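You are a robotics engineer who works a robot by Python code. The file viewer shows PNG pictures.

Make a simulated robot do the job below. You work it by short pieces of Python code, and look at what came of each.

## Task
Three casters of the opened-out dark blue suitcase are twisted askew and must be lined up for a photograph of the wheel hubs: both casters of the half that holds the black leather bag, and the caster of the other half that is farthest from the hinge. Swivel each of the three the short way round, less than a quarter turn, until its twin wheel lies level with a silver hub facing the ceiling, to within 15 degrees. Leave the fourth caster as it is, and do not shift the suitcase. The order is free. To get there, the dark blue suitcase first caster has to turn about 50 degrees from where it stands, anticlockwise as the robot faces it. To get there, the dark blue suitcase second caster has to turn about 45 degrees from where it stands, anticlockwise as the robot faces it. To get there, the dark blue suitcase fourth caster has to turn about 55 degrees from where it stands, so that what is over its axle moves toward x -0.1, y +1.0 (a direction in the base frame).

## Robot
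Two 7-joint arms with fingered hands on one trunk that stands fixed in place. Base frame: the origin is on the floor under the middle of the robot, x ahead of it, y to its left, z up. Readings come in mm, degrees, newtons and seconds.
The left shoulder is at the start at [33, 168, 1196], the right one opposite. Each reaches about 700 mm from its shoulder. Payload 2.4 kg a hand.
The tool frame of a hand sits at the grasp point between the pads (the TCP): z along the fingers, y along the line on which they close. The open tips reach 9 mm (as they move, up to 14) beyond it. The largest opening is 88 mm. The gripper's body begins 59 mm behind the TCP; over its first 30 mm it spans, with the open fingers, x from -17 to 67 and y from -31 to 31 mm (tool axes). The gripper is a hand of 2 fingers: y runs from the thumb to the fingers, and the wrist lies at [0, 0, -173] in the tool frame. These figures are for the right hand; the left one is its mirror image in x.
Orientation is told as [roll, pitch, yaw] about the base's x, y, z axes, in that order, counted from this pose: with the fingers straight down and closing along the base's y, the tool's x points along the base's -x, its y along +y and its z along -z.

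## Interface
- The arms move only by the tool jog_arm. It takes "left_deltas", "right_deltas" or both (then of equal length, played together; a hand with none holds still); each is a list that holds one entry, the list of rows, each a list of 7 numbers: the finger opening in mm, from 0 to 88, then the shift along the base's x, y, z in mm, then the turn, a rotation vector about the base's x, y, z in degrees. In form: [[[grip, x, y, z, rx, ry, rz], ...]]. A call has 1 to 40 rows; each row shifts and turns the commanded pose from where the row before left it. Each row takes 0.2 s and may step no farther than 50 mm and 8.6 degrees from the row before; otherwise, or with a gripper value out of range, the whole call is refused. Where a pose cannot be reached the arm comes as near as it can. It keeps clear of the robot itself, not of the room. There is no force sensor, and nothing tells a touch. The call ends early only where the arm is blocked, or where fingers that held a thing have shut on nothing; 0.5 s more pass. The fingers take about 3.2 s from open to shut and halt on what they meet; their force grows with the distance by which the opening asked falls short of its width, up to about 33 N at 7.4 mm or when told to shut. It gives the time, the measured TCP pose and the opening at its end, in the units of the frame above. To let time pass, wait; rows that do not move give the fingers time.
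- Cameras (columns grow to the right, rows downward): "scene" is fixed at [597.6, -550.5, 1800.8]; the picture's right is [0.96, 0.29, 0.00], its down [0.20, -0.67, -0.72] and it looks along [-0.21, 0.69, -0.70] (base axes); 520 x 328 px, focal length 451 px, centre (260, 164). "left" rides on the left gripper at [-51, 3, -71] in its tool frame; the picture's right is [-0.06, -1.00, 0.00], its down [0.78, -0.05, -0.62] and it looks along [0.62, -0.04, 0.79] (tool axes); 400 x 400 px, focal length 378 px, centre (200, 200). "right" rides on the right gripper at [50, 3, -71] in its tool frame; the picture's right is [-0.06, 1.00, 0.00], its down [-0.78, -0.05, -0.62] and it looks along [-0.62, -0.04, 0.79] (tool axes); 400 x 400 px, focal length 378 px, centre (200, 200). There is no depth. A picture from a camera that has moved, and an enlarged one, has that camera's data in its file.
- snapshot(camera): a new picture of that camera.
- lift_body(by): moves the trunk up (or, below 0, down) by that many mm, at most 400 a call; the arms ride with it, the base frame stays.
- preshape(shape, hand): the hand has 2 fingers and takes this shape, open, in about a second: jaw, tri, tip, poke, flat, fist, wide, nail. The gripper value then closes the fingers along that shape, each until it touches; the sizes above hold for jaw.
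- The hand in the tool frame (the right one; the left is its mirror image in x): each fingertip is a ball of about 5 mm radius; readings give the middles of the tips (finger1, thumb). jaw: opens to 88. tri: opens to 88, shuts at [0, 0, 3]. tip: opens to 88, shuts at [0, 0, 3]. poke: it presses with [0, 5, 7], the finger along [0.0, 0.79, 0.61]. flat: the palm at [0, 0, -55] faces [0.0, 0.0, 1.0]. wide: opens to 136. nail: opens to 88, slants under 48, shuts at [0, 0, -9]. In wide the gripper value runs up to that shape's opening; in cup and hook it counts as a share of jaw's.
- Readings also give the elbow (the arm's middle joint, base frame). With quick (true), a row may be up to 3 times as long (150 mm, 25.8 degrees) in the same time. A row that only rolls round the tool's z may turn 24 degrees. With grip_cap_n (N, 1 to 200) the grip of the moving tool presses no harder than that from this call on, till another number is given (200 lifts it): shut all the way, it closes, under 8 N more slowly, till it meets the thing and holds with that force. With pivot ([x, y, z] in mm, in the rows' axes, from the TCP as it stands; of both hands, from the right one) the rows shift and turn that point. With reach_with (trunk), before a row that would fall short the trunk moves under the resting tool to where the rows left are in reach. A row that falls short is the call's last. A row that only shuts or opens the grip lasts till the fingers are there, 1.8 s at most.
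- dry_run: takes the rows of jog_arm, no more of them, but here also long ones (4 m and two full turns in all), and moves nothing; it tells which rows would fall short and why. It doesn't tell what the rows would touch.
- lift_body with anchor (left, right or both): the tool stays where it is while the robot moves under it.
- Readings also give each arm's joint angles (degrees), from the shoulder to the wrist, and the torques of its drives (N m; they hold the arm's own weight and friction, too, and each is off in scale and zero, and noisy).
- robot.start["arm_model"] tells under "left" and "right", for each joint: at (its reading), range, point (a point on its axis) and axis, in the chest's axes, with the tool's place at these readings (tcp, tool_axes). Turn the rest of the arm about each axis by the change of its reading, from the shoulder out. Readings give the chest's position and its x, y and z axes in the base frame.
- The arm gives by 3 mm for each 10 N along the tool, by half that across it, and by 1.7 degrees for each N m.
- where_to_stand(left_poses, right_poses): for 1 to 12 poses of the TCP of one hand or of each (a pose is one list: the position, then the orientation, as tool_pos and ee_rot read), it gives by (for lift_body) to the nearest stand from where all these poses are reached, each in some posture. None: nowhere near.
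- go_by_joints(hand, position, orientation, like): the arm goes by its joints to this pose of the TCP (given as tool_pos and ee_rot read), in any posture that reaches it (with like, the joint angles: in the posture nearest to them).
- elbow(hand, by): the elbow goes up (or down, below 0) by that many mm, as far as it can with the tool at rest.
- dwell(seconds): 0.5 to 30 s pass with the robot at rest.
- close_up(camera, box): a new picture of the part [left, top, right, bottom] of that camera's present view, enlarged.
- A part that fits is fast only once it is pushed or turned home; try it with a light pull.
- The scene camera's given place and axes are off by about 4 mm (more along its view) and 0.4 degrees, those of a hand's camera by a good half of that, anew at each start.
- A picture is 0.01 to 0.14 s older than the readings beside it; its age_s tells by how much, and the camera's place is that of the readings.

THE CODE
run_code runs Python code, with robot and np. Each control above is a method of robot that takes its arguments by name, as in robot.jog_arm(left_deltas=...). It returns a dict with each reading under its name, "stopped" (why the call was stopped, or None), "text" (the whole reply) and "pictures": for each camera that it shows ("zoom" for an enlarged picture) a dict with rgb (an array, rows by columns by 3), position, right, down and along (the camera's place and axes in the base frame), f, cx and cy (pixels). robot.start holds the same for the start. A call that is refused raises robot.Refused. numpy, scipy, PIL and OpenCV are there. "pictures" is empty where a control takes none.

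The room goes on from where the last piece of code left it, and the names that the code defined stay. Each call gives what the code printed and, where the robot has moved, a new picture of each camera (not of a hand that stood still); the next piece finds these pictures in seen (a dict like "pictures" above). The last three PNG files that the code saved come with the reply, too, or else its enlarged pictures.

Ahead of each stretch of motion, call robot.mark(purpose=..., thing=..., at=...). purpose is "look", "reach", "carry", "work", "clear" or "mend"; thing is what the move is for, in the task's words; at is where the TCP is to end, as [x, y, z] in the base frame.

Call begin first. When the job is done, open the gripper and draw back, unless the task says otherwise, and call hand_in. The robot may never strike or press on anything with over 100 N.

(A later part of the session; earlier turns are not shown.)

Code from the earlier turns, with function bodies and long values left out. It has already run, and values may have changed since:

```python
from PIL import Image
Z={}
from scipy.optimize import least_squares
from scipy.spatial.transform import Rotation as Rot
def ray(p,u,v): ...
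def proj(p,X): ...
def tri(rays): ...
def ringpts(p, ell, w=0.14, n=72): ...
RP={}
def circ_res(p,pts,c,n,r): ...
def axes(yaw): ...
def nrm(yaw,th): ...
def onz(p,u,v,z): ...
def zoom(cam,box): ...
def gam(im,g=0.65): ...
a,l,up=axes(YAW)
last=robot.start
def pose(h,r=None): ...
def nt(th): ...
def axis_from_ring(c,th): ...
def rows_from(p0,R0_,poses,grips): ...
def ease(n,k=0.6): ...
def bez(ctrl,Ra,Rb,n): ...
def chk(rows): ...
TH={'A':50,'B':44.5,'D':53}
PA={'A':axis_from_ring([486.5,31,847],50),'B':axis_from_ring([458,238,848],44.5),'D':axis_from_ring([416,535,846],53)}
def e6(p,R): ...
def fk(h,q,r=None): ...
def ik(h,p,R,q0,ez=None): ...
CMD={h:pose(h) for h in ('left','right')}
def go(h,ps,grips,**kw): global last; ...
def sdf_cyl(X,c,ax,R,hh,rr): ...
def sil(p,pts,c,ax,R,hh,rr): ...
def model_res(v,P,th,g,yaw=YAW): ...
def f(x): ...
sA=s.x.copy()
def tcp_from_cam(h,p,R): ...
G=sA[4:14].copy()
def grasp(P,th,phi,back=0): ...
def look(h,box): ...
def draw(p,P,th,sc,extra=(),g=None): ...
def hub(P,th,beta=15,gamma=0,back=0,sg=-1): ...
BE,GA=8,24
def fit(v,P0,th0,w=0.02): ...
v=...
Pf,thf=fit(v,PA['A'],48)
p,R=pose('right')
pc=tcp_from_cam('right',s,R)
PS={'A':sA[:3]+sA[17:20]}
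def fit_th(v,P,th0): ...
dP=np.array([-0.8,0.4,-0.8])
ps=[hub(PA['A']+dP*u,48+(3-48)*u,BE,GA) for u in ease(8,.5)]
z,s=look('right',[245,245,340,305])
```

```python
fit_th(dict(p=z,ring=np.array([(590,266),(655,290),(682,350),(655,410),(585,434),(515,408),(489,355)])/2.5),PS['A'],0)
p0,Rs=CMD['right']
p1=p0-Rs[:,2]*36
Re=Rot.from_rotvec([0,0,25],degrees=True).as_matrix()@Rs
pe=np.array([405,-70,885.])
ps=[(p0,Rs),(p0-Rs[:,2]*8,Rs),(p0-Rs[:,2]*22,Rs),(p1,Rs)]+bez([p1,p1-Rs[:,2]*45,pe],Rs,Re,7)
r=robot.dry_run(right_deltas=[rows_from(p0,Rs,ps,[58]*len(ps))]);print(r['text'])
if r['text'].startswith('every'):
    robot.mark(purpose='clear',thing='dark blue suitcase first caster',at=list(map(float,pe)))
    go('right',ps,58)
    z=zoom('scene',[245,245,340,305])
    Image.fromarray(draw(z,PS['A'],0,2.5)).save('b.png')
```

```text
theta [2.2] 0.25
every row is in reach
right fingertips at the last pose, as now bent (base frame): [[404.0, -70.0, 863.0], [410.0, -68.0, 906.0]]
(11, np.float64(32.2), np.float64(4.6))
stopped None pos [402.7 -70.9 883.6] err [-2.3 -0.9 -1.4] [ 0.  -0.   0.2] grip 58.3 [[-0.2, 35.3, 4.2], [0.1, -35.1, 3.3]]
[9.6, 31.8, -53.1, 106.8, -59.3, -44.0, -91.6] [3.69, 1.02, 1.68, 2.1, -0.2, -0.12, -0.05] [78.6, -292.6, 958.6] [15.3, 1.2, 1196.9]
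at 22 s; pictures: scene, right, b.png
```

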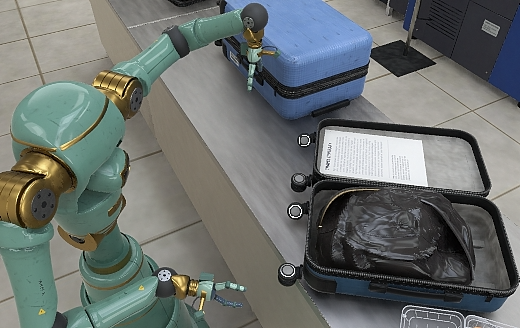

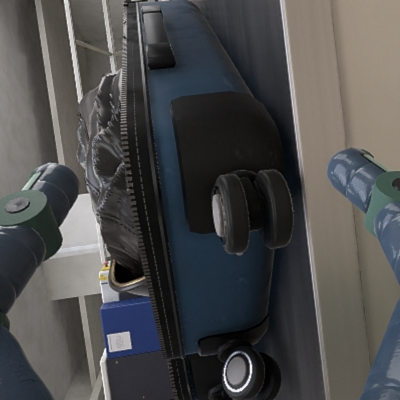

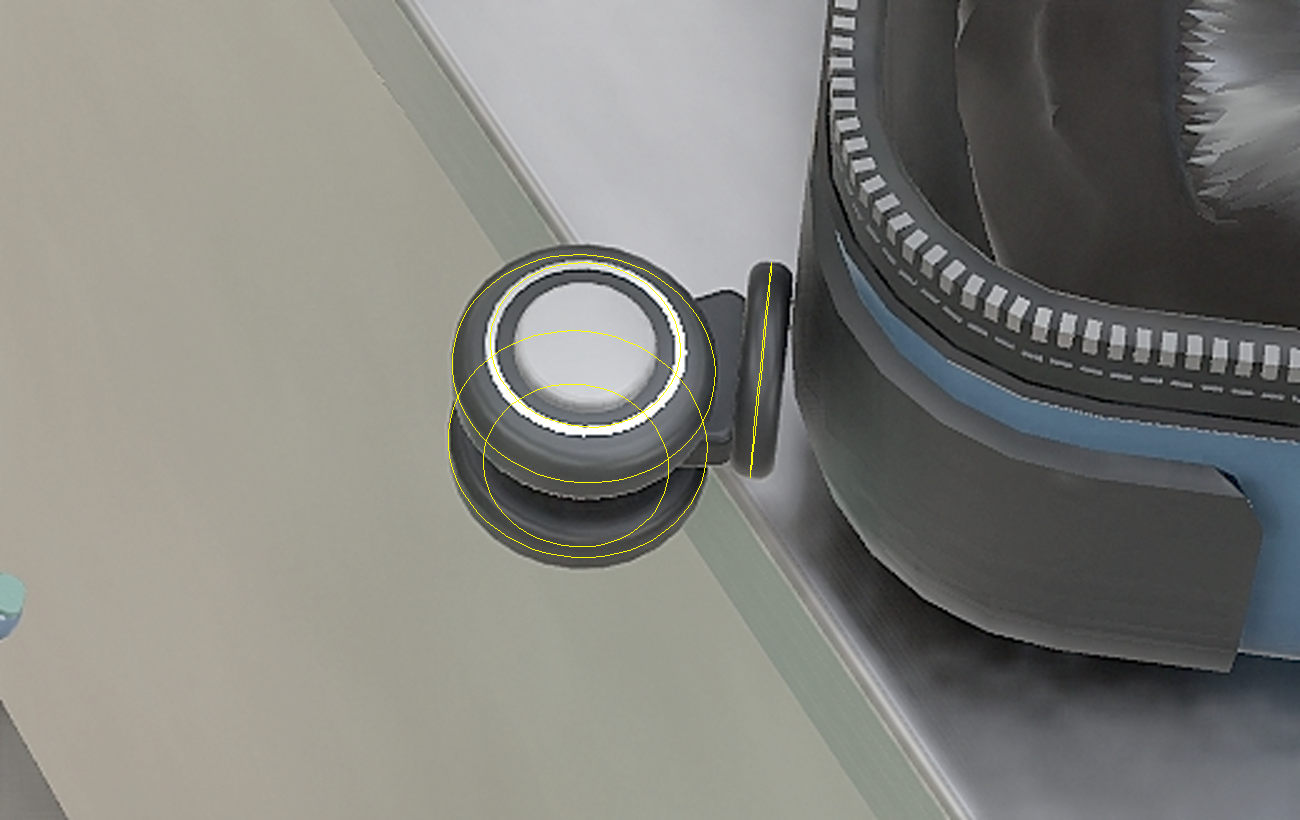

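```python
VS={'B':dict(p=Z['B'],ring=RP['B'][::4],w1=(np.array([(1095,400),(1160,565),(1320,629),(1480,555),(1541,400),(1310,186)])-[960,0])/4+[160,64],w2=(np.array([(1320,167),(1230,188),(1420,190)])-[960,0])/4+[160,64],disc=(np.array([(1643,136),(1612,494),(1591,310),(1666,325)])-[960,0])/4+[160,64]),
 'C':dict(p=Z['C'],ring=RP['C'][::4],w1=(np.array([(190,1165),(405,989),(617,1185),(410,1370),(260,1035)])-[0,800])/4+[160,64],w2=(np.array([(181,1310),(400,1502),(250,1450),(550,1440)])-[0,800])/4+[160,64],disc=(np.array([(703,1021),(675,1361),(654,1185),(727,1195)])-[0,800])/4+[160,64]),
 'D':dict(p=Z['D'],ring=RP['D'][::4],w1=(np.array([(1154,1205),(1345,1399),(1533,1210),(1210,1342),(1480,1340)])-[960,800])/4+[160,64],w2=(np.array([(1350,1012)])-[960,800])/4+[160,64],disc=(np.array([(1620,981),(1595,1284),(1577,1130),(1640,1135)])-[960,800])/4+[160,64])}
off=sA[17:20]
for k,P0,t0 in (('B',[460,259,848],44),('C',[447,360,848],3),('D',[417,557,848],53)):
    fit(VS[k],np.array(P0,float),t0,0.001)
    r=least_squares(lambda x:model_res(VS[k],np.r_[x[:2],PS['A'][2]],x[2],G),[*P0[:2],t0]); PS[k]=np.r_[r.x[:2],PS['A'][2]];TH[k]=r.x[2]; PA[k]=PS[k]-off
    print(k,PS[k].round(1),TH[k].round(1),np.std(r.fun).round(2),'a,l',(PS[k]-PS['A'])@a,(PS[k]-PS['A'])@l)
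s=robot.snapshot(camera='right')['pictures']['right']
Image.fromarray(draw(s,PA['B'],TH['B'],3)).save('a.png')
h='left';p0,Rs=pose(h)
for be,ga in ((15,0),(20,0),(15,-15),(20,-15),(25,-15)):
    q,Q=hub(PA['D'],TH['D'],be,ga,45)
    ps=bez([p0,q-Q[:,2]*40+up*90,q],Rs,Q,8)+[hub(PA['D'],t,be,ga) for t in np.linspace(TH['D'],-5,7)]+[hub(PA['D'],0,be,ga,45)]
    e,E=ps[-1]; q,Q=hub(PA['B'],TH['B'],be,0,45)
    ps+=bez([e,(e+q)/2+up*40-a*30,q],E,Q,5)+[hub(PA['B'],t,be,0) for t in np.linspace(TH['B'],-5,7)]+[hub(PA['B'],0,be,0,60)]
    print(be,ga,robot.dry_run(left_deltas=[rows_from(p0,Rs,ps,[56]*len(ps))])['text'].split('\n')[0])
```

```text
fit [460.2 254.2 849.1  44.7] [ 0.2 -4.8  1.1] 0.14
B [460.  255.  848.1] 44.7 0.14 a,l 1.1763169765381554 206.29325286398247
fit [447.  348.  859.2   5.4] [  0.  -12.   11.2] 0.17
C [445.3 358.7 848.1] 5.6 0.23 a,l 1.5371228446719043 311.0081796779354
fit [418.7 552.  848.   52.2] [ 1.7 -5.  -0. ] 0.1
D [418.7 551.9 848.1] 52.1 0.1 a,l 3.1271380027631563 506.0464387452816
15 0 every row is in reach
20 0 every row is in reach
15 -15 every row is in reach
20 -15 every row is in reach
25 -15 left hand would fall short: row 20, 21, 22 (row 20: the arm would meet the robot's body; short by 33.0 mm and 5.0 degrees; another posture of the arm reaches the last pose; with reach_with the robot looks for a place from which the rows are in reach)
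at 22 s; pictures: scene, a.png
```

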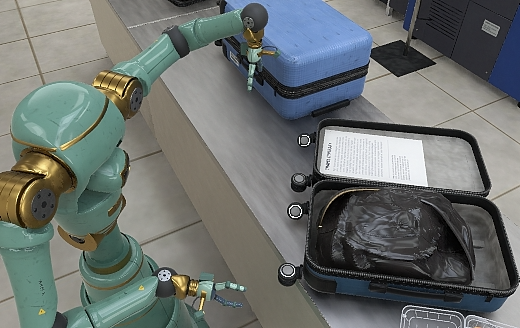

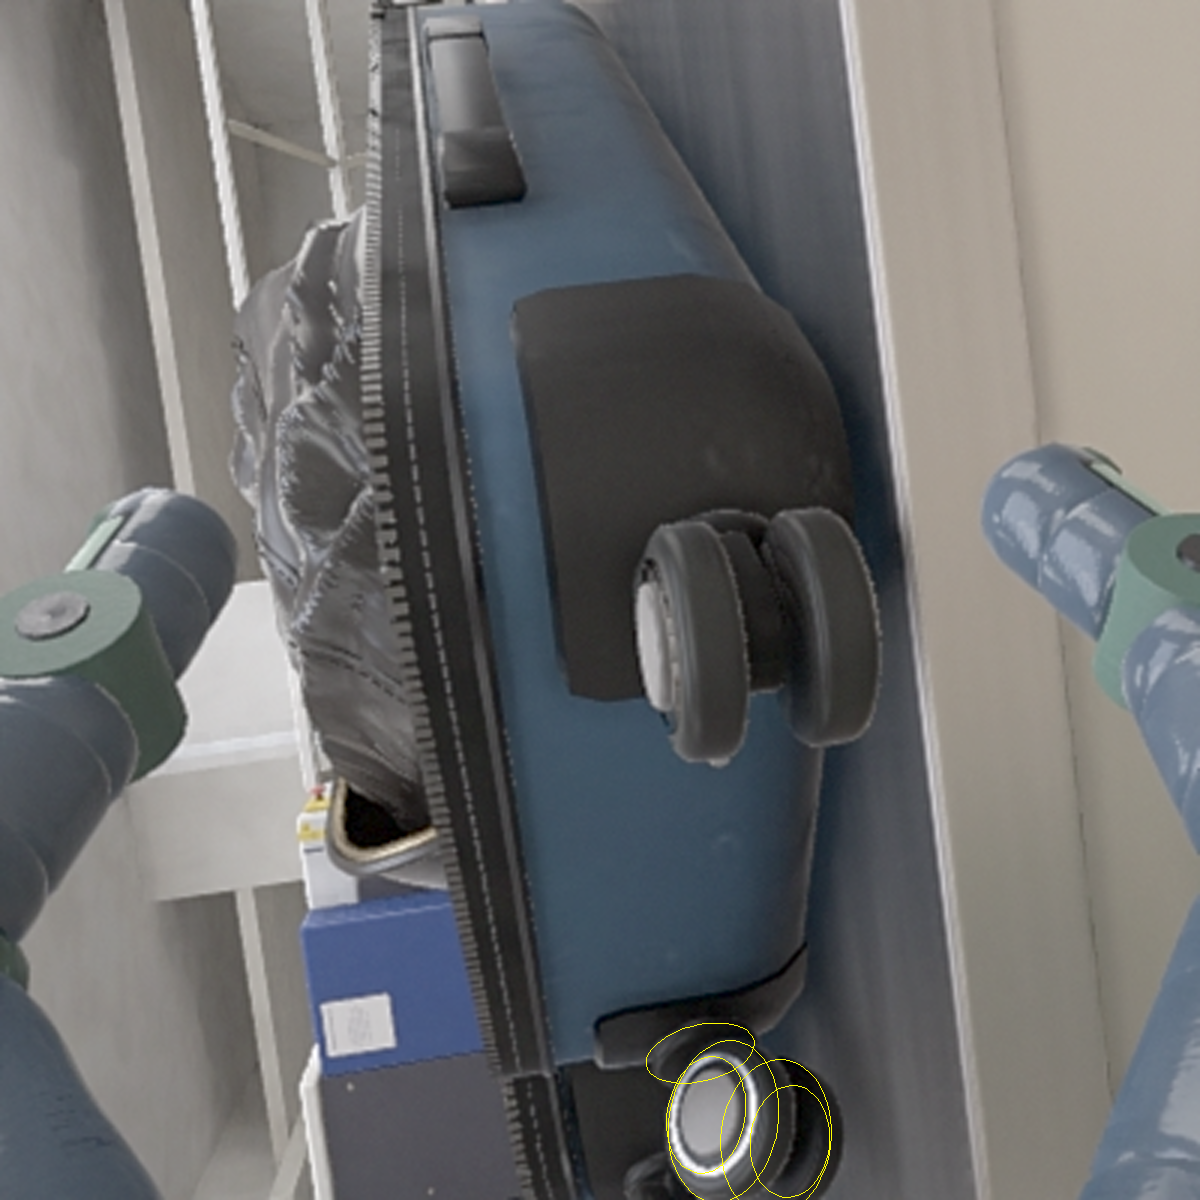

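```python
m=np.array([np.cos(np.radians(44.9)),np.sin(np.radians(44.9)),0])
for u,v in ((843,0),(975,1200)):
    o,d=ray(s,u/3,v/3); print('table edge',(o+d*(405.4-o@m)/(d@m)).round(1))
fit(dict(p=s,w1=np.array([(690,521),(738,580),(749,690),(710,762),(650,545)])/3,w2=np.array([(805,509),(860,545),(880,640),(868,720),(828,746)])/3),PA['A'],0)
BE,GA=15,0
h='left';CMD[h]=pose(h);p0,Rs=CMD[h]
q,Q=hub(PA['D'],TH['D'],BE,GA,45)
q=q+up*3
ps=bez([p0,q-Q[:,2]*45+up*70,q],Rs,Q,15)
qq=np.array(last['left_joint angles'])
for p_,R_ in ps[::2]: print(p_.round(0),'wrist',(p_-173*R_[:,2]).round(0),'cam',(p_+R_@[-67,0,-71]).round(0))
full=ps+[hub(PA['D'],t,BE,GA) for t in np.linspace(TH['D'],-8,10)]
r=robot.dry_run(left_deltas=[rows_from(p0,Rs,full,[56]*len(full))]);print(r['text'],chk(rows_from(p0,Rs,ps,[56]*15)))
```

```text
table edge [603.5 -31.3 797.8]
table edge [404.2 168.7 799.9]
fit [478.4  50.4 845.2   3. ] [-1.3 -0.   0. ] 0.29
[ 286.  432. 1109.] wrist [ 278.  433. 1281.] cam [ 350.  435. 1183.]
[ 295.  450. 1069.] wrist [ 259.  453. 1238.] cam [ 345.  459. 1152.]
[ 307.  471. 1019.] wrist [ 236.  472. 1177.] cam [ 337.  488. 1110.]
[321. 491. 968.] wrist [ 214.  486. 1104.] cam [ 326.  514. 1063.]
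[335. 508. 923.] wrist [ 200.  490. 1029.] cam [ 313.  533. 1015.]
[348. 519. 887.] wrist [195. 486. 961.] cam [303. 543. 971.]
[359. 526. 863.] wrist [199. 477. 909.] cam [296. 546. 935.]
[366. 529. 849.] wrist [205. 470. 877.] cam [294. 546. 914.]
every row is in reach
left fingertips at the last pose, as now bent (base frame): [[399.0, 534.0, 802.0], [423.0, 551.0, 897.0]] (15, np.float64(28.6), np.float64(8.3))
at 22 s; pictures: scene
```

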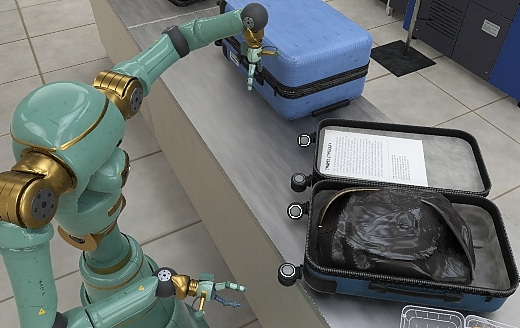

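```python
robot.mark(purpose='reach',thing='dark blue suitcase fourth caster (farthest from the hinge)',at=list(map(float,hub(PA['D'],TH['D'],BE,GA)[0])))
go('left',ps,[88,88,84,80,76,72,68,64,60,57,57,57,57,57,57])
z,s=look('left',[250,108,345,168])
p,R=pose('left');pc=tcp_from_cam('left',s,R);print(pc)
tips=[pc+R@np.array(tip) for tip in last['left_fingertips']]
Image.fromarray(draw(s,PA['D'],TH['D'],2.5,tips)).save('c.png')
Image.fromarray(draw(z,PS['D'],TH['D'],2.5,[x+off for x in tips])).save('b.png')
```

```text
(15, np.float64(28.6), np.float64(8.3))
stopped None pos [366.7 530.6 850.9] err [1.1 1.4 1.5] [-0.1  0.2  0.3] grip 55.7 [[-0.4, 33.8, 4.7], [-0.7, -34.6, 2.5]]
[7.9, 16.9, 53.1, 64.4, 93.0, -34.8, 34.3] [2.49, 4.58, -0.31, 3.51, 0.09, -0.01, -0.03] [70.1, 269.4, 943.8] [15.2, 0.7, 1197.2]
[366.4263586  529.65948266 850.4513696 ]
at 26 s; pictures: scene, left, a.png, c.png, b.png
```

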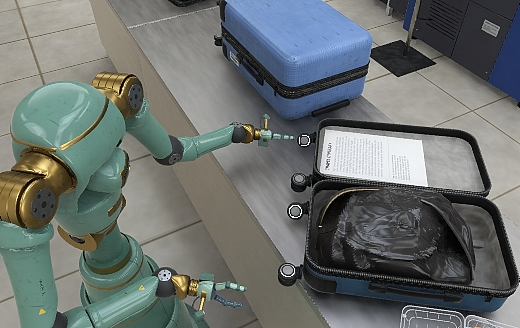

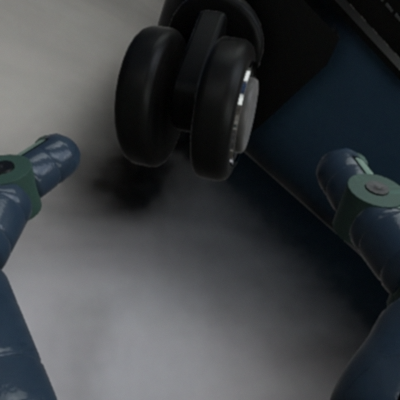

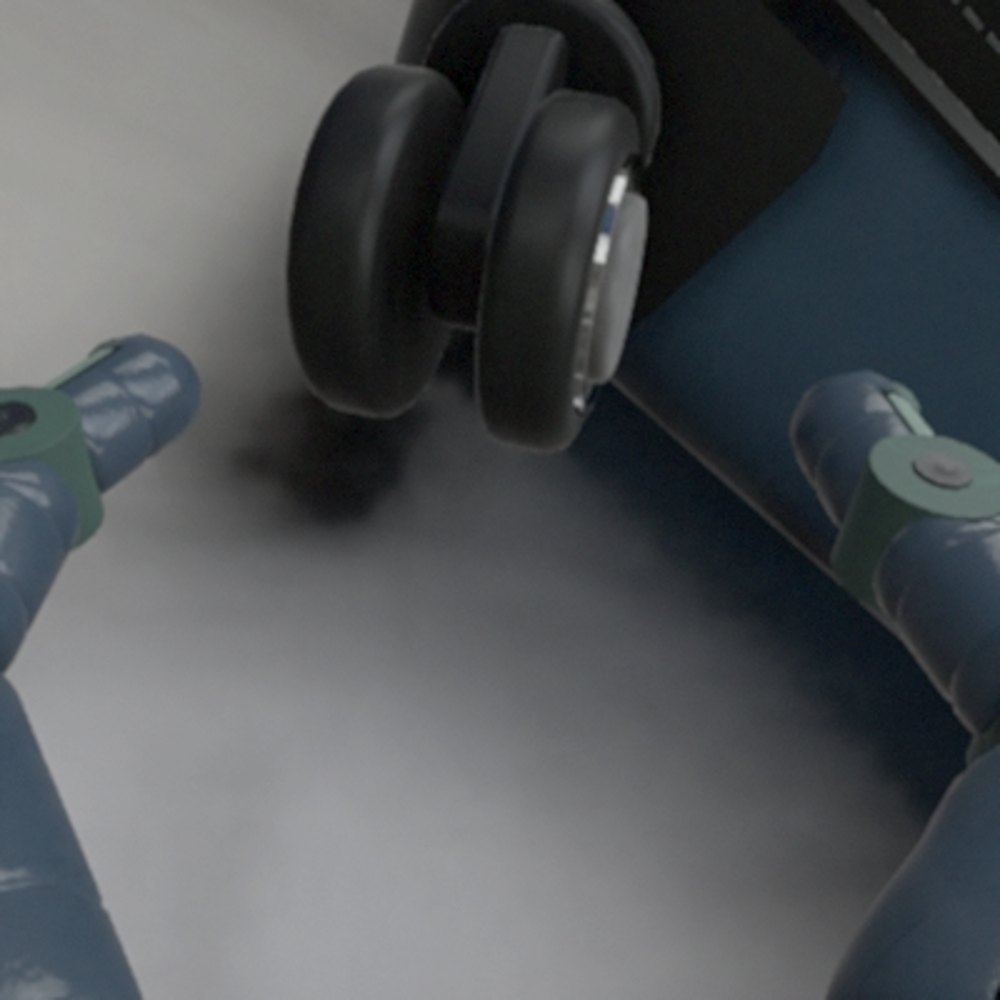

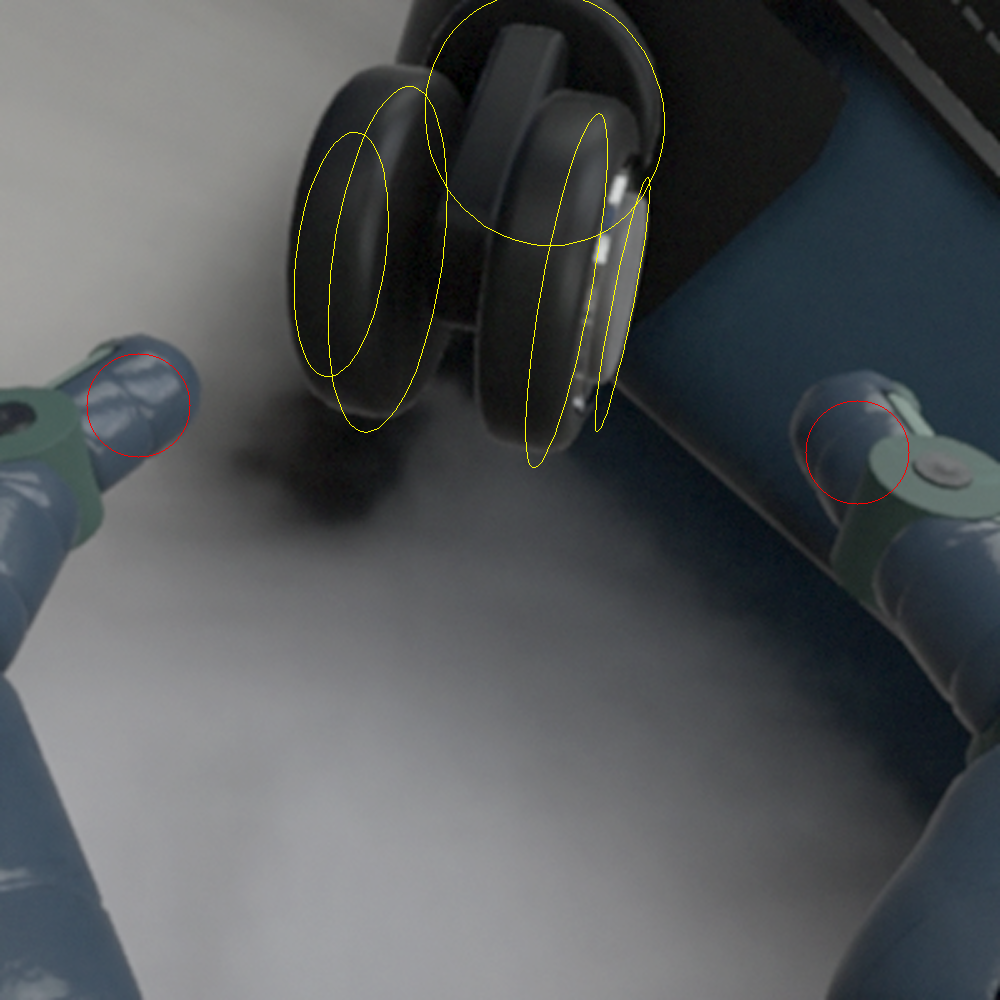

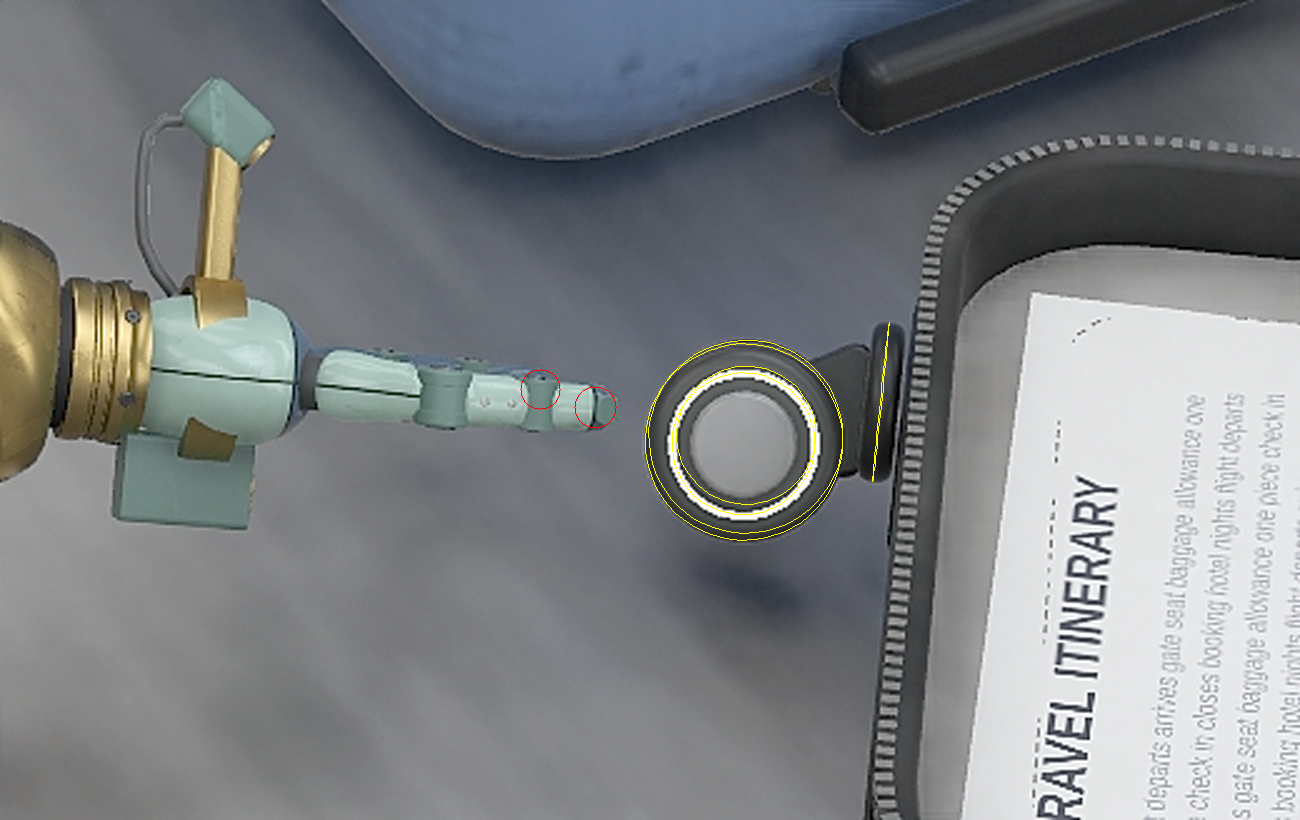

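```python
v=dict(p=s,w1=np.array([(585,92),(630,112),(520,150),(488,250),(477,380),(530,449),(570,441)])/2.5,w2=np.array([(400,65),(330,105),(296,190),(287,275),(300,365),(370,417),(425,385)])/2.5,disc=np.array([(660,100),(642,38),(440,25)])/2.5,ring=np.array([(619,188),(602,250),(581,402)])/2.5)
Pf,thf=fit(v,PA['D'],TH['D'],0.05)
true=pc-0.2*s['right']-2.1*s['down']
print(true-CMD['left'][0])
CMD['left']=(PA['D']+true-Pf,CMD['left'][1]); print(CMD['left'][0])
ps=[hub(PA['D'],TH['D'],BE,GA,b) for b in (36,22,8,0)]
go('left',ps,57)
z,s=look('left',[250,108,345,168])
Image.fromarray(draw(s,Pf,TH['D'],2.5)).save('a.png')
```

```text
fit [413.3 554.2 845.6  52.2] [ 3.7  3.1 -1. ] 0.47
[1.74862609 2.06627645 1.93410071]
[363.69647564 528.25112951 852.33038507]
(4, np.float64(14.0), np.float64(0.0))
stopped None pos [410.3 544.8 836.3] err [ 3.   0.2 -3. ] [-0.1  0.3  0.3] grip 55.7 [[-0.4, 33.8, 4.7], [-0.7, -34.6, 2.5]]
[21.1, 23.1, 54.6, 42.5, 97.3, -36.7, 18.2] [4.11, 5.7, -0.51, 3.14, 0.23, -0.18, -0.09] [120.4, 295.8, 975.1] [15.6, 0.8, 1197.1]
at 27 s; pictures: scene, left, b.png, a.png
```

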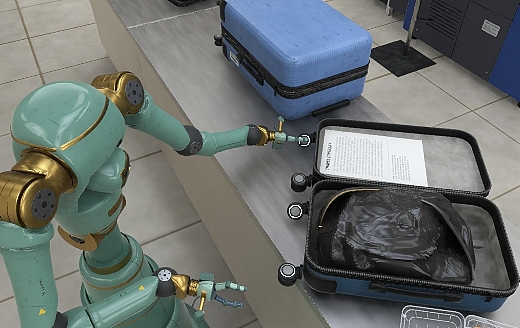

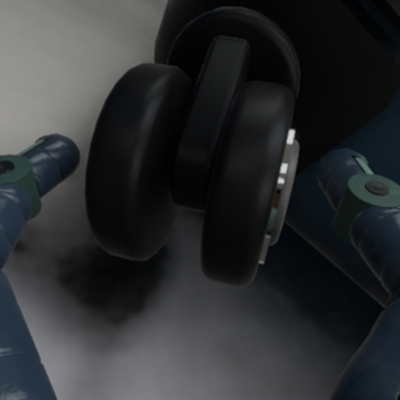

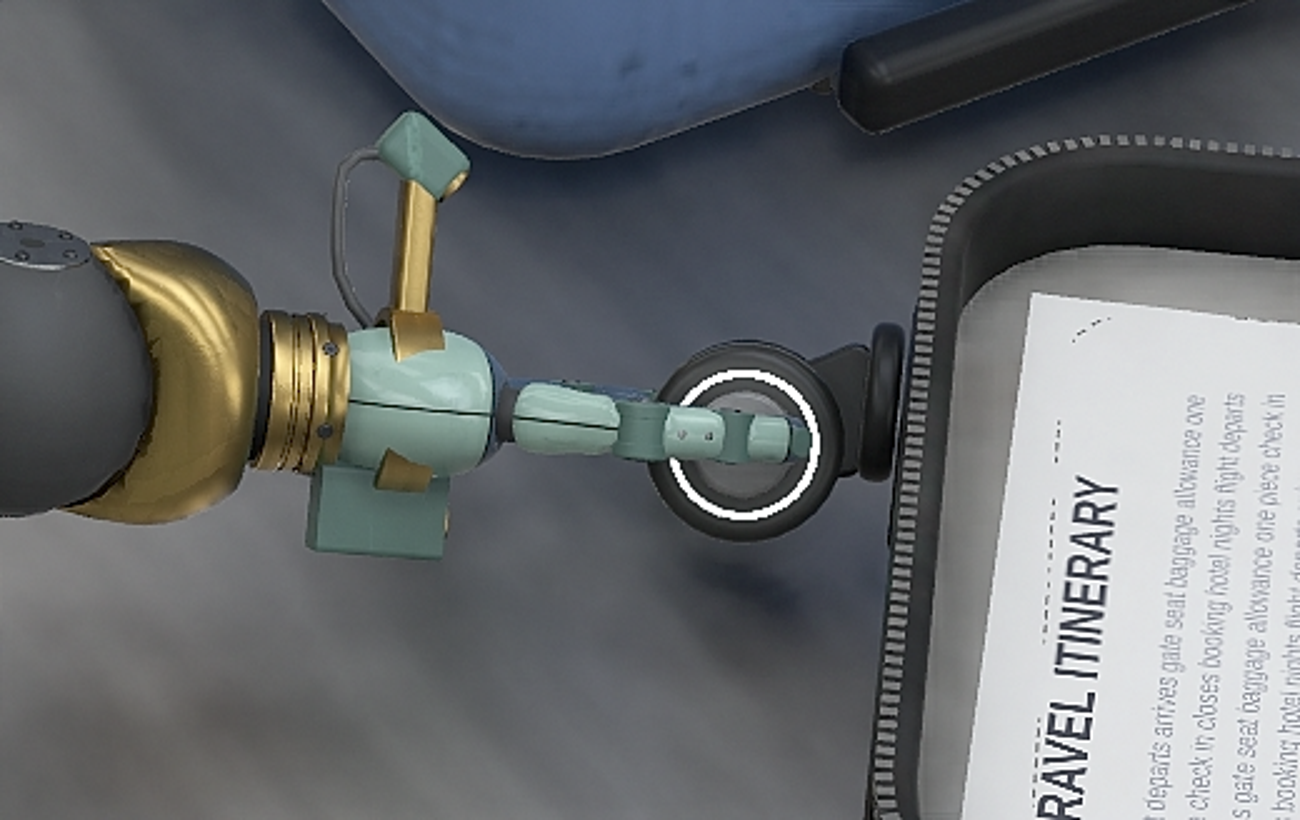

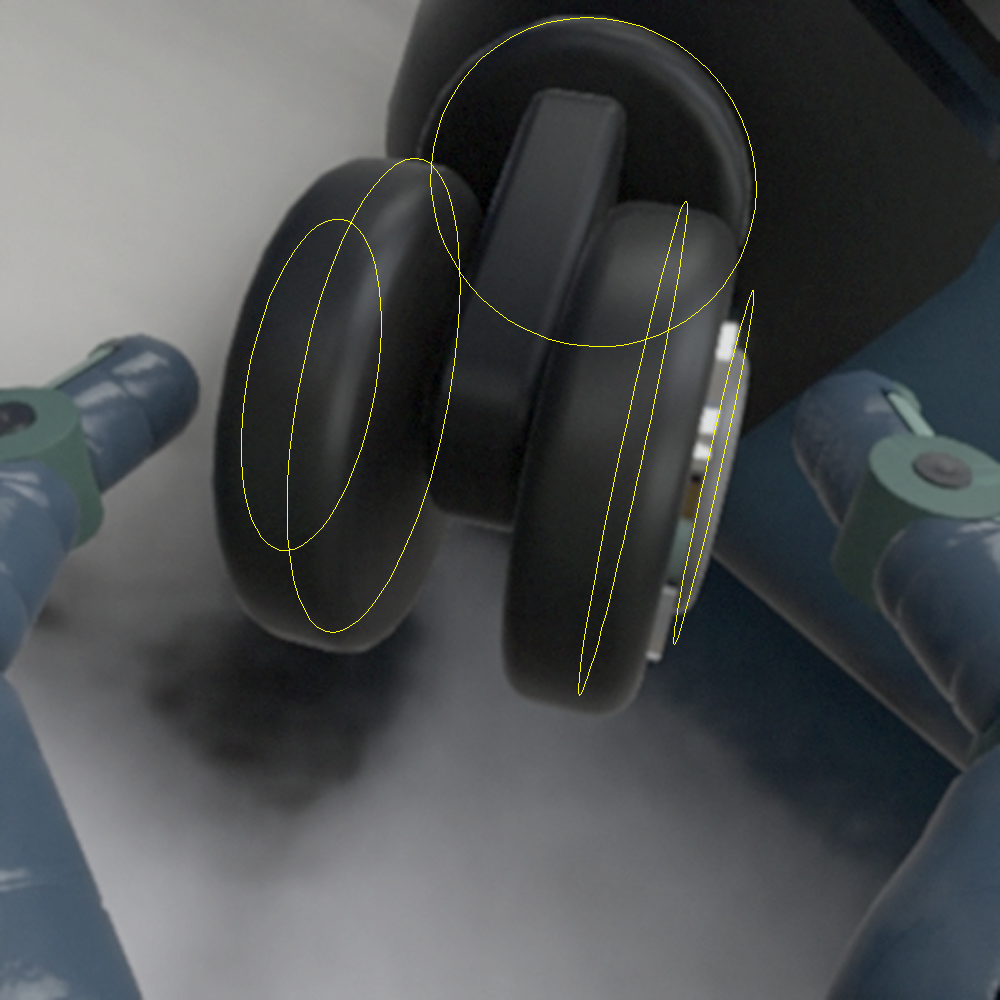

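```python
v=dict(p=s,w1=np.array([(660,202),(720,220),(570,300),(530,430),(503,620),(560,709),(625,702)])/2.5,w2=np.array([(380,157),(300,198),(240,320),(214,480),(232,585),(335,650),(390,635)])/2.5,disc=np.array([(751,190),(705,70),(580,15),(460,68)])/2.5)
Pf2,thf=fit(v,Pf,TH['D'],0.05)
p,R=pose('left');pc=tcp_from_cam('left',s,R)
true=pc-0.2*s['right']-2.1*s['down']
n,t=nt(TH['D'])
d=(true-Pf2)-(CMD['left'][0]-PA['D']);print('err a,t,n',d@a,d@t,d@n)
for tip in last['left_fingertips']:
    d_=true+R@np.array(tip)-Pf2; print('tip a,t,n',d_@a,d_@t,d_@n)
Image.fromarray(draw(z,PS['D'],TH['D'],2.5,[true+R@np.array(tip)-Pf2+PS['D'] for tip in last['left_fingertips']])[250:650,450:1000]).resize((1100,800)).save('b.png')
```

```text
fit [411.4 554.5 845.3  52.6] [-1.9  0.3 -0.3] 0.21
err a,t,n 0.7659098360797589 0.8181917490428608 -0.0645047898560357
tip a,t,n -6.9110340621615505 9.942784606634135 -33.552485413563915
tip a,t,n 9.1567960302342 9.602261997740339 32.9696829250789
at 27 s; pictures: b.png
```

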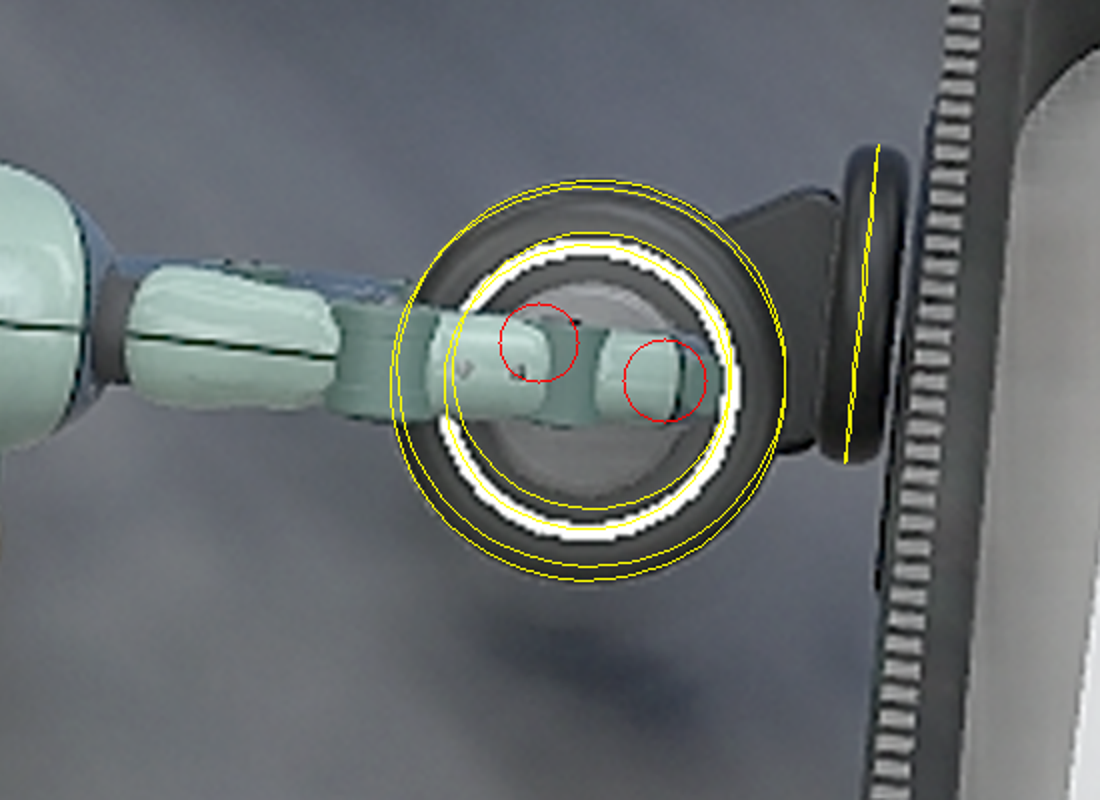

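```python
go('left',[CMD['left']],28,grip_cap_n=15)
z,s=look('left',[250,108,345,168])
Image.fromarray(draw(z,PS['D'],TH['D'],2.5)).save('b.png')
ps=[hub(PA['D'],TH['D']+(-8-TH['D'])*u,BE,GA) for u in ease(10,.5)]
print(robot.dry_run(left_deltas=[rows_from(*CMD['left'],ps,[28]*len(ps))])['text'])
```

```text
(1, np.float64(0.0), np.float64(0.0))
stopped None pos [410.7 544.5 836.5] err [ 3.4 -0.1 -2.8] [-0.2  0.2  0. ] grip 33.2 [[-0.1, 21.8, 3.8], [-0.6, -21.5, 2.2]]
[21.2, 23.2, 54.6, 42.4, 97.4, -36.8, 18.1] [3.69, 5.98, -0.48, 2.76, 0.12, -0.01, -0.1] [120.4, 295.8, 975.1] [15.8, 0.8, 1197.2]
every row is in reach
left fingertips at the last pose, as now bent (base frame): [[408.0, 540.0, 825.0], [417.0, 547.0, 866.0]]
at 28 s; pictures: scene, left, a.png, b.png
```

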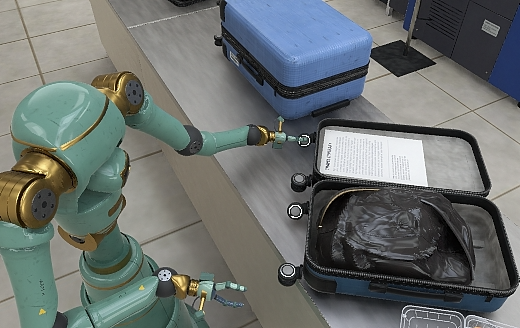

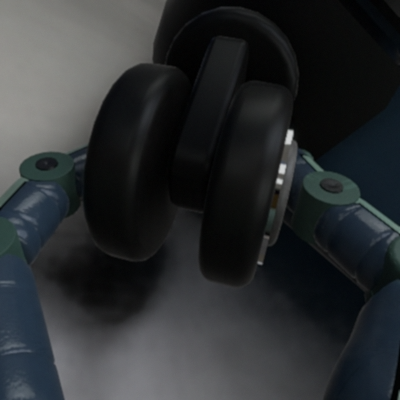

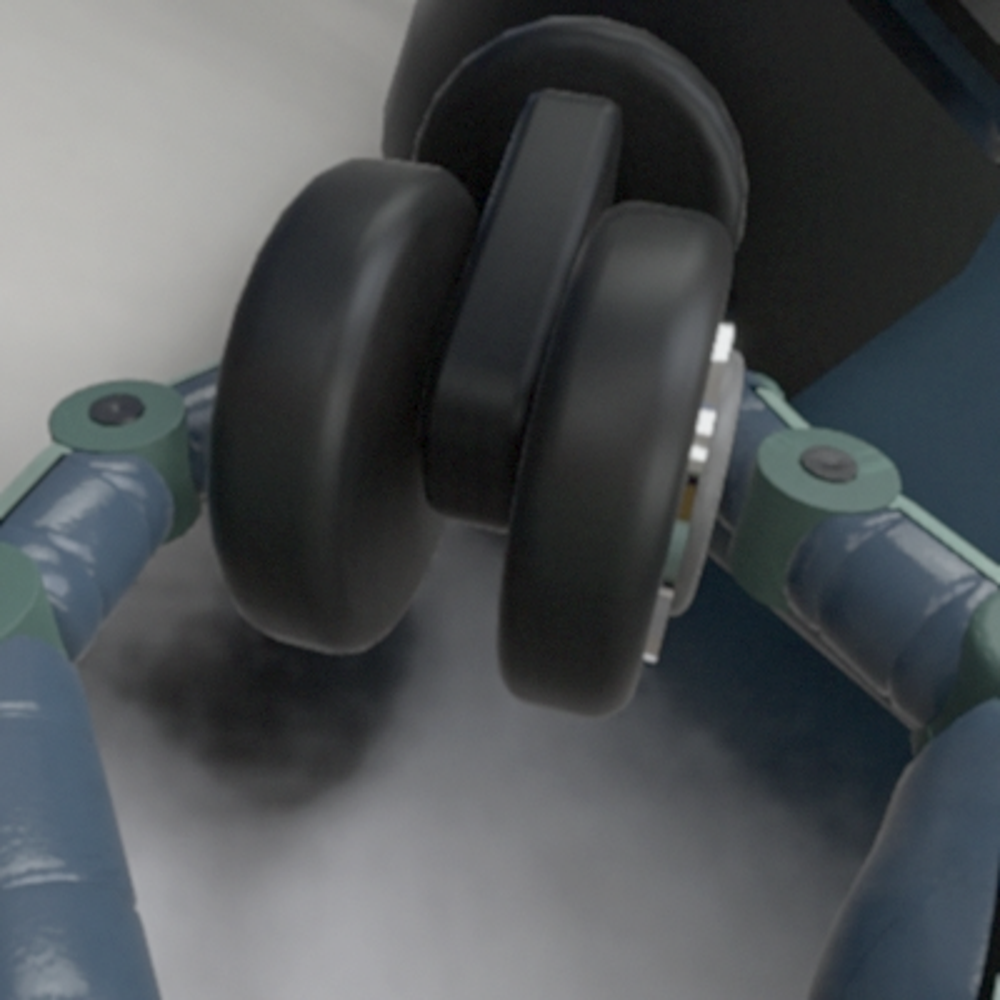

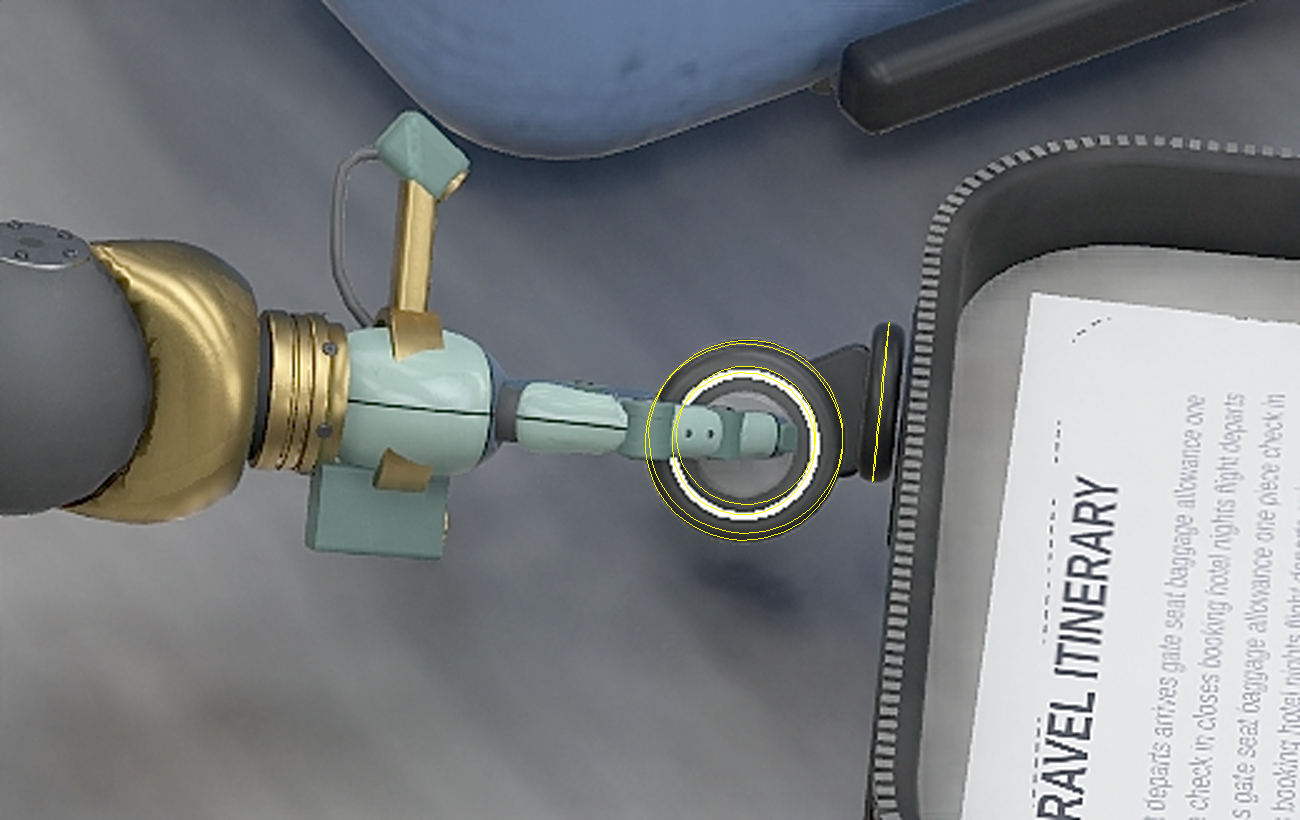

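```python
robot.mark(purpose='work',thing='dark blue suitcase fourth caster (farthest from the hinge)',at=list(map(float,hub(PA['D'],-1.5,BE,GA)[0])))
ps=[hub(PA['D'],TH['D']+(-1.5-TH['D'])*u,BE,GA) for u in ease(10,.5)]
go('left',ps,28)
z,s=look('left',[250,108,345,168])
Image.fromarray(draw(z,PS['D'],0,2.5)).save('b.png')
```

```text
(10, np.float64(1.1), np.float64(6.7))
stopped None pos [411.4 543.1 846. ] err [ 3.6  1.8 -1.2] [ 0.2  0.1 -0. ] grip 33.1 [[-0.1, 21.8, 3.8], [-0.6, -21.5, 2.2]]
[20.5, 31.6, 46.4, 37.6, 93.5, -46.1, 81.5] [4.17, 6.77, -0.19, 3.64, 0.24, 0.09, -0.03] [116.7, 327.6, 994.2] [15.4, 0.8, 1197.1]
at 31 s; pictures: scene, left, a.png, b.png
```

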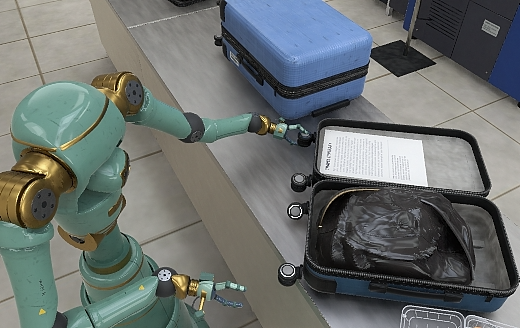

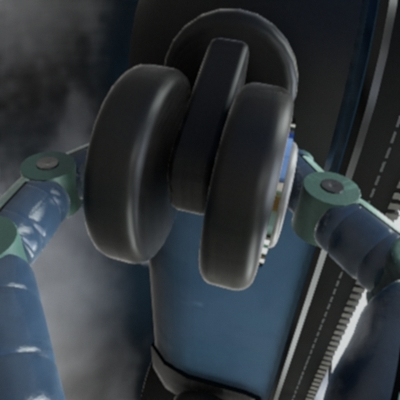

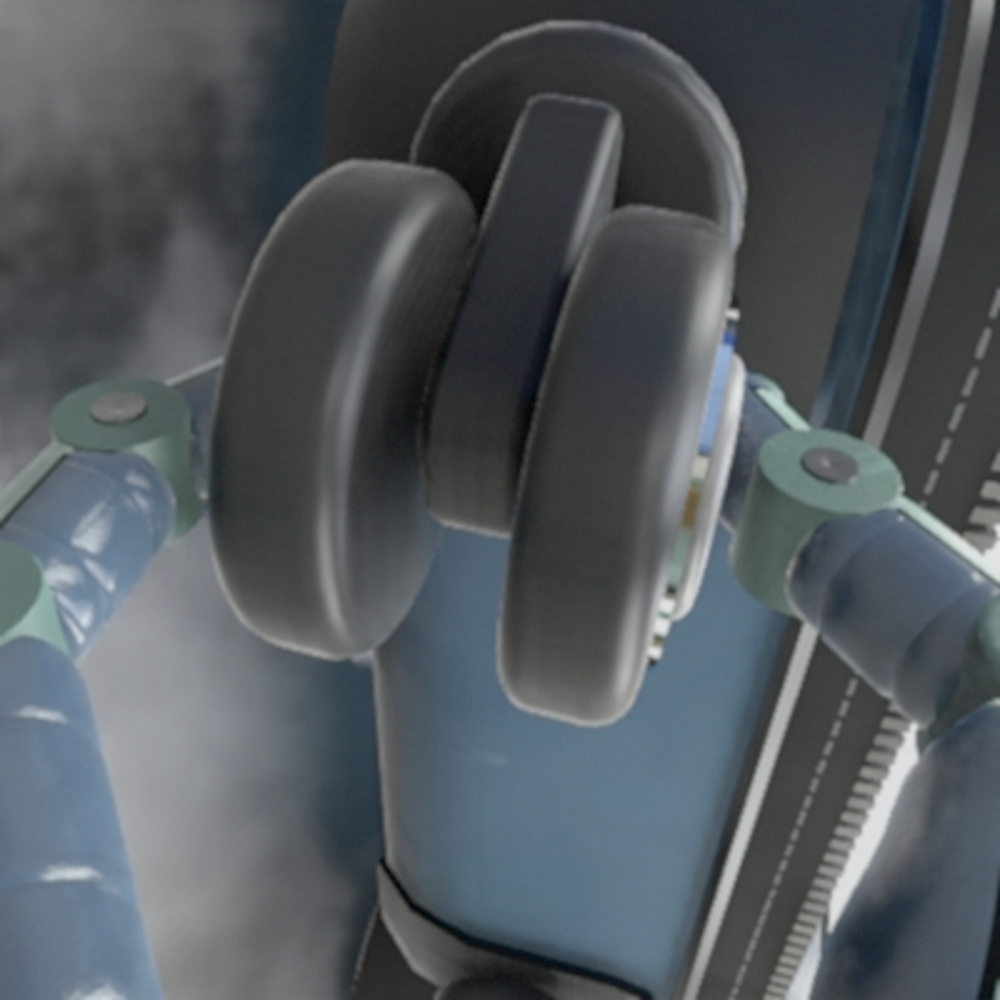

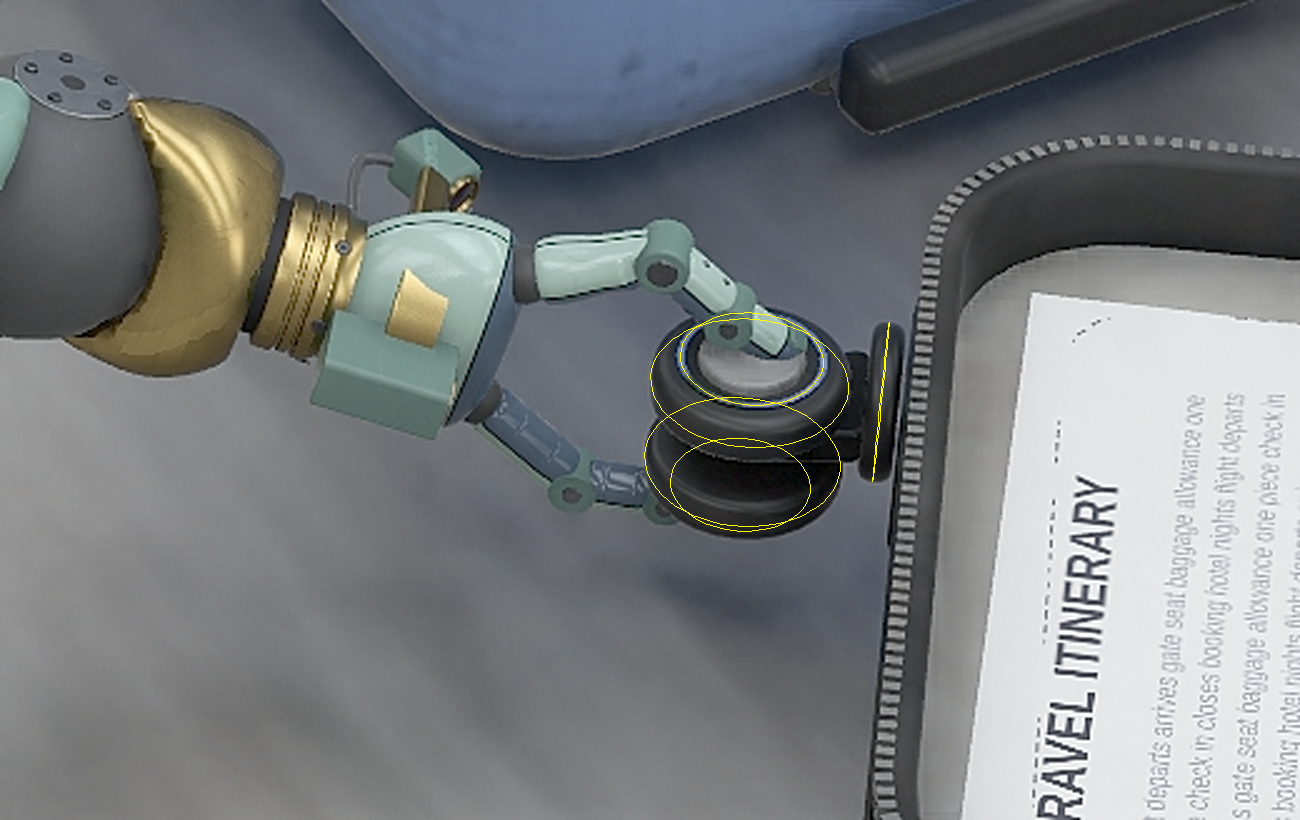

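```python
p0,Rs=CMD['left']
bk=-(a*np.cos(np.radians(8))-up*np.sin(np.radians(8)))
out=[(p0,Rs),(p0+bk*8,Rs),(p0+bk*22,Rs),(p0+bk*40,Rs)]
e=out[-1][0]
q,Q=hub(PA['B'],TH['B'],BE,GA,45)
tr=bez([e,e-a*45+up*25,q-a*50+up*25,q],Rs,Q,13)
for p_,R_ in tr: print(((p_-PA['C'])@a).round(0),((p_-PA['C'])@l).round(0),p_[2].round(0),end=' | ')
full=out+tr+[hub(PA['B'],t,BE,GA) for t in np.linspace(TH['B'],-8,9)]+[hub(PA['B'],0,BE,GA,70)]
r=robot.dry_run(left_deltas=[rows_from(p0,Rs,full,[55]*len(full))]);print(r['text'],chk(rows_from(p0,Rs,out+tr,[55]*17)))
if r['text'].startswith('every'):
    robot.mark(purpose='clear',thing='dark blue suitcase fourth caster (farthest from the hinge)',at=list(map(float,e)))
    go('left',out,55)
    if not last['stopped']:
        robot.mark(purpose='reach',thing='dark blue suitcase second caster',at=list(map(float,hub(PA['B'],TH['B'],BE,GA)[0])))
        go('left',tr,55)
    z,s=look('left',[242,178,337,238])
    Image.fromarray(draw(s,PA['B'],TH['B'],2.5)).save('c.png')
```

```text
-47.0 184.0 856.0 | -54.0 177.0 859.0 | -61.0 161.0 863.0 | -69.0 135.0 866.0 | -75.0 99.0 869.0 | -79.0 56.0 869.0 | -80.0 10.0 869.0 | -78.0 -33.0 867.0 | -74.0 -69.0 863.0 | -68.0 -96.0 859.0 | -60.0 -111.0 855.0 | -53.0 -118.0 851.0 | -47.0 -120.0 848.0 | every row is in reach
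left fingertips at the last pose, as now bent (base frame): [[382.0, 236.0, 841.0], [392.0, 238.0, 883.0]] (17, np.float64(45.6), np.float64(4.6))
(4, np.float64(18.0), np.float64(0.0))
stopped None pos [371.7 535.6 851.6] err [ 3.1  0.  -1.1] [0.3 0.  0. ] grip 55.2 [[0.0, 32.7, 3.6], [-0.1, -32.9, 3.0]]
[7.5, 28.3, 46.6, 54.7, 95.2, -45.0, 91.1] [3.23, 6.01, 0.24, 3.03, 0.22, -0.01, -0.08] [71.1, 313.0, 968.0] [14.7, 1.6, 1196.3]
(13, np.float64(45.6), np.float64(4.6))
stopped None pos [409.9 232.2 846.9] err [ 2.9 -0.3 -1.5] [ 0.3  0.  -0.1] grip 55.2 [[0.0, 32.7, 3.6], [-0.1, -32.9, 3.0]]
[-2.9, 28.4, -28.0, 98.3, 116.6, 47.2, 48.9] [2.04, 2.81, 1.3, 3.38, -0.1, -0.11, -0.11] [34.6, 284.5, 951.9] [14.8, 0.9, 1196.2]
at 36 s; pictures: scene, left, b.png, a.png, c.png
```

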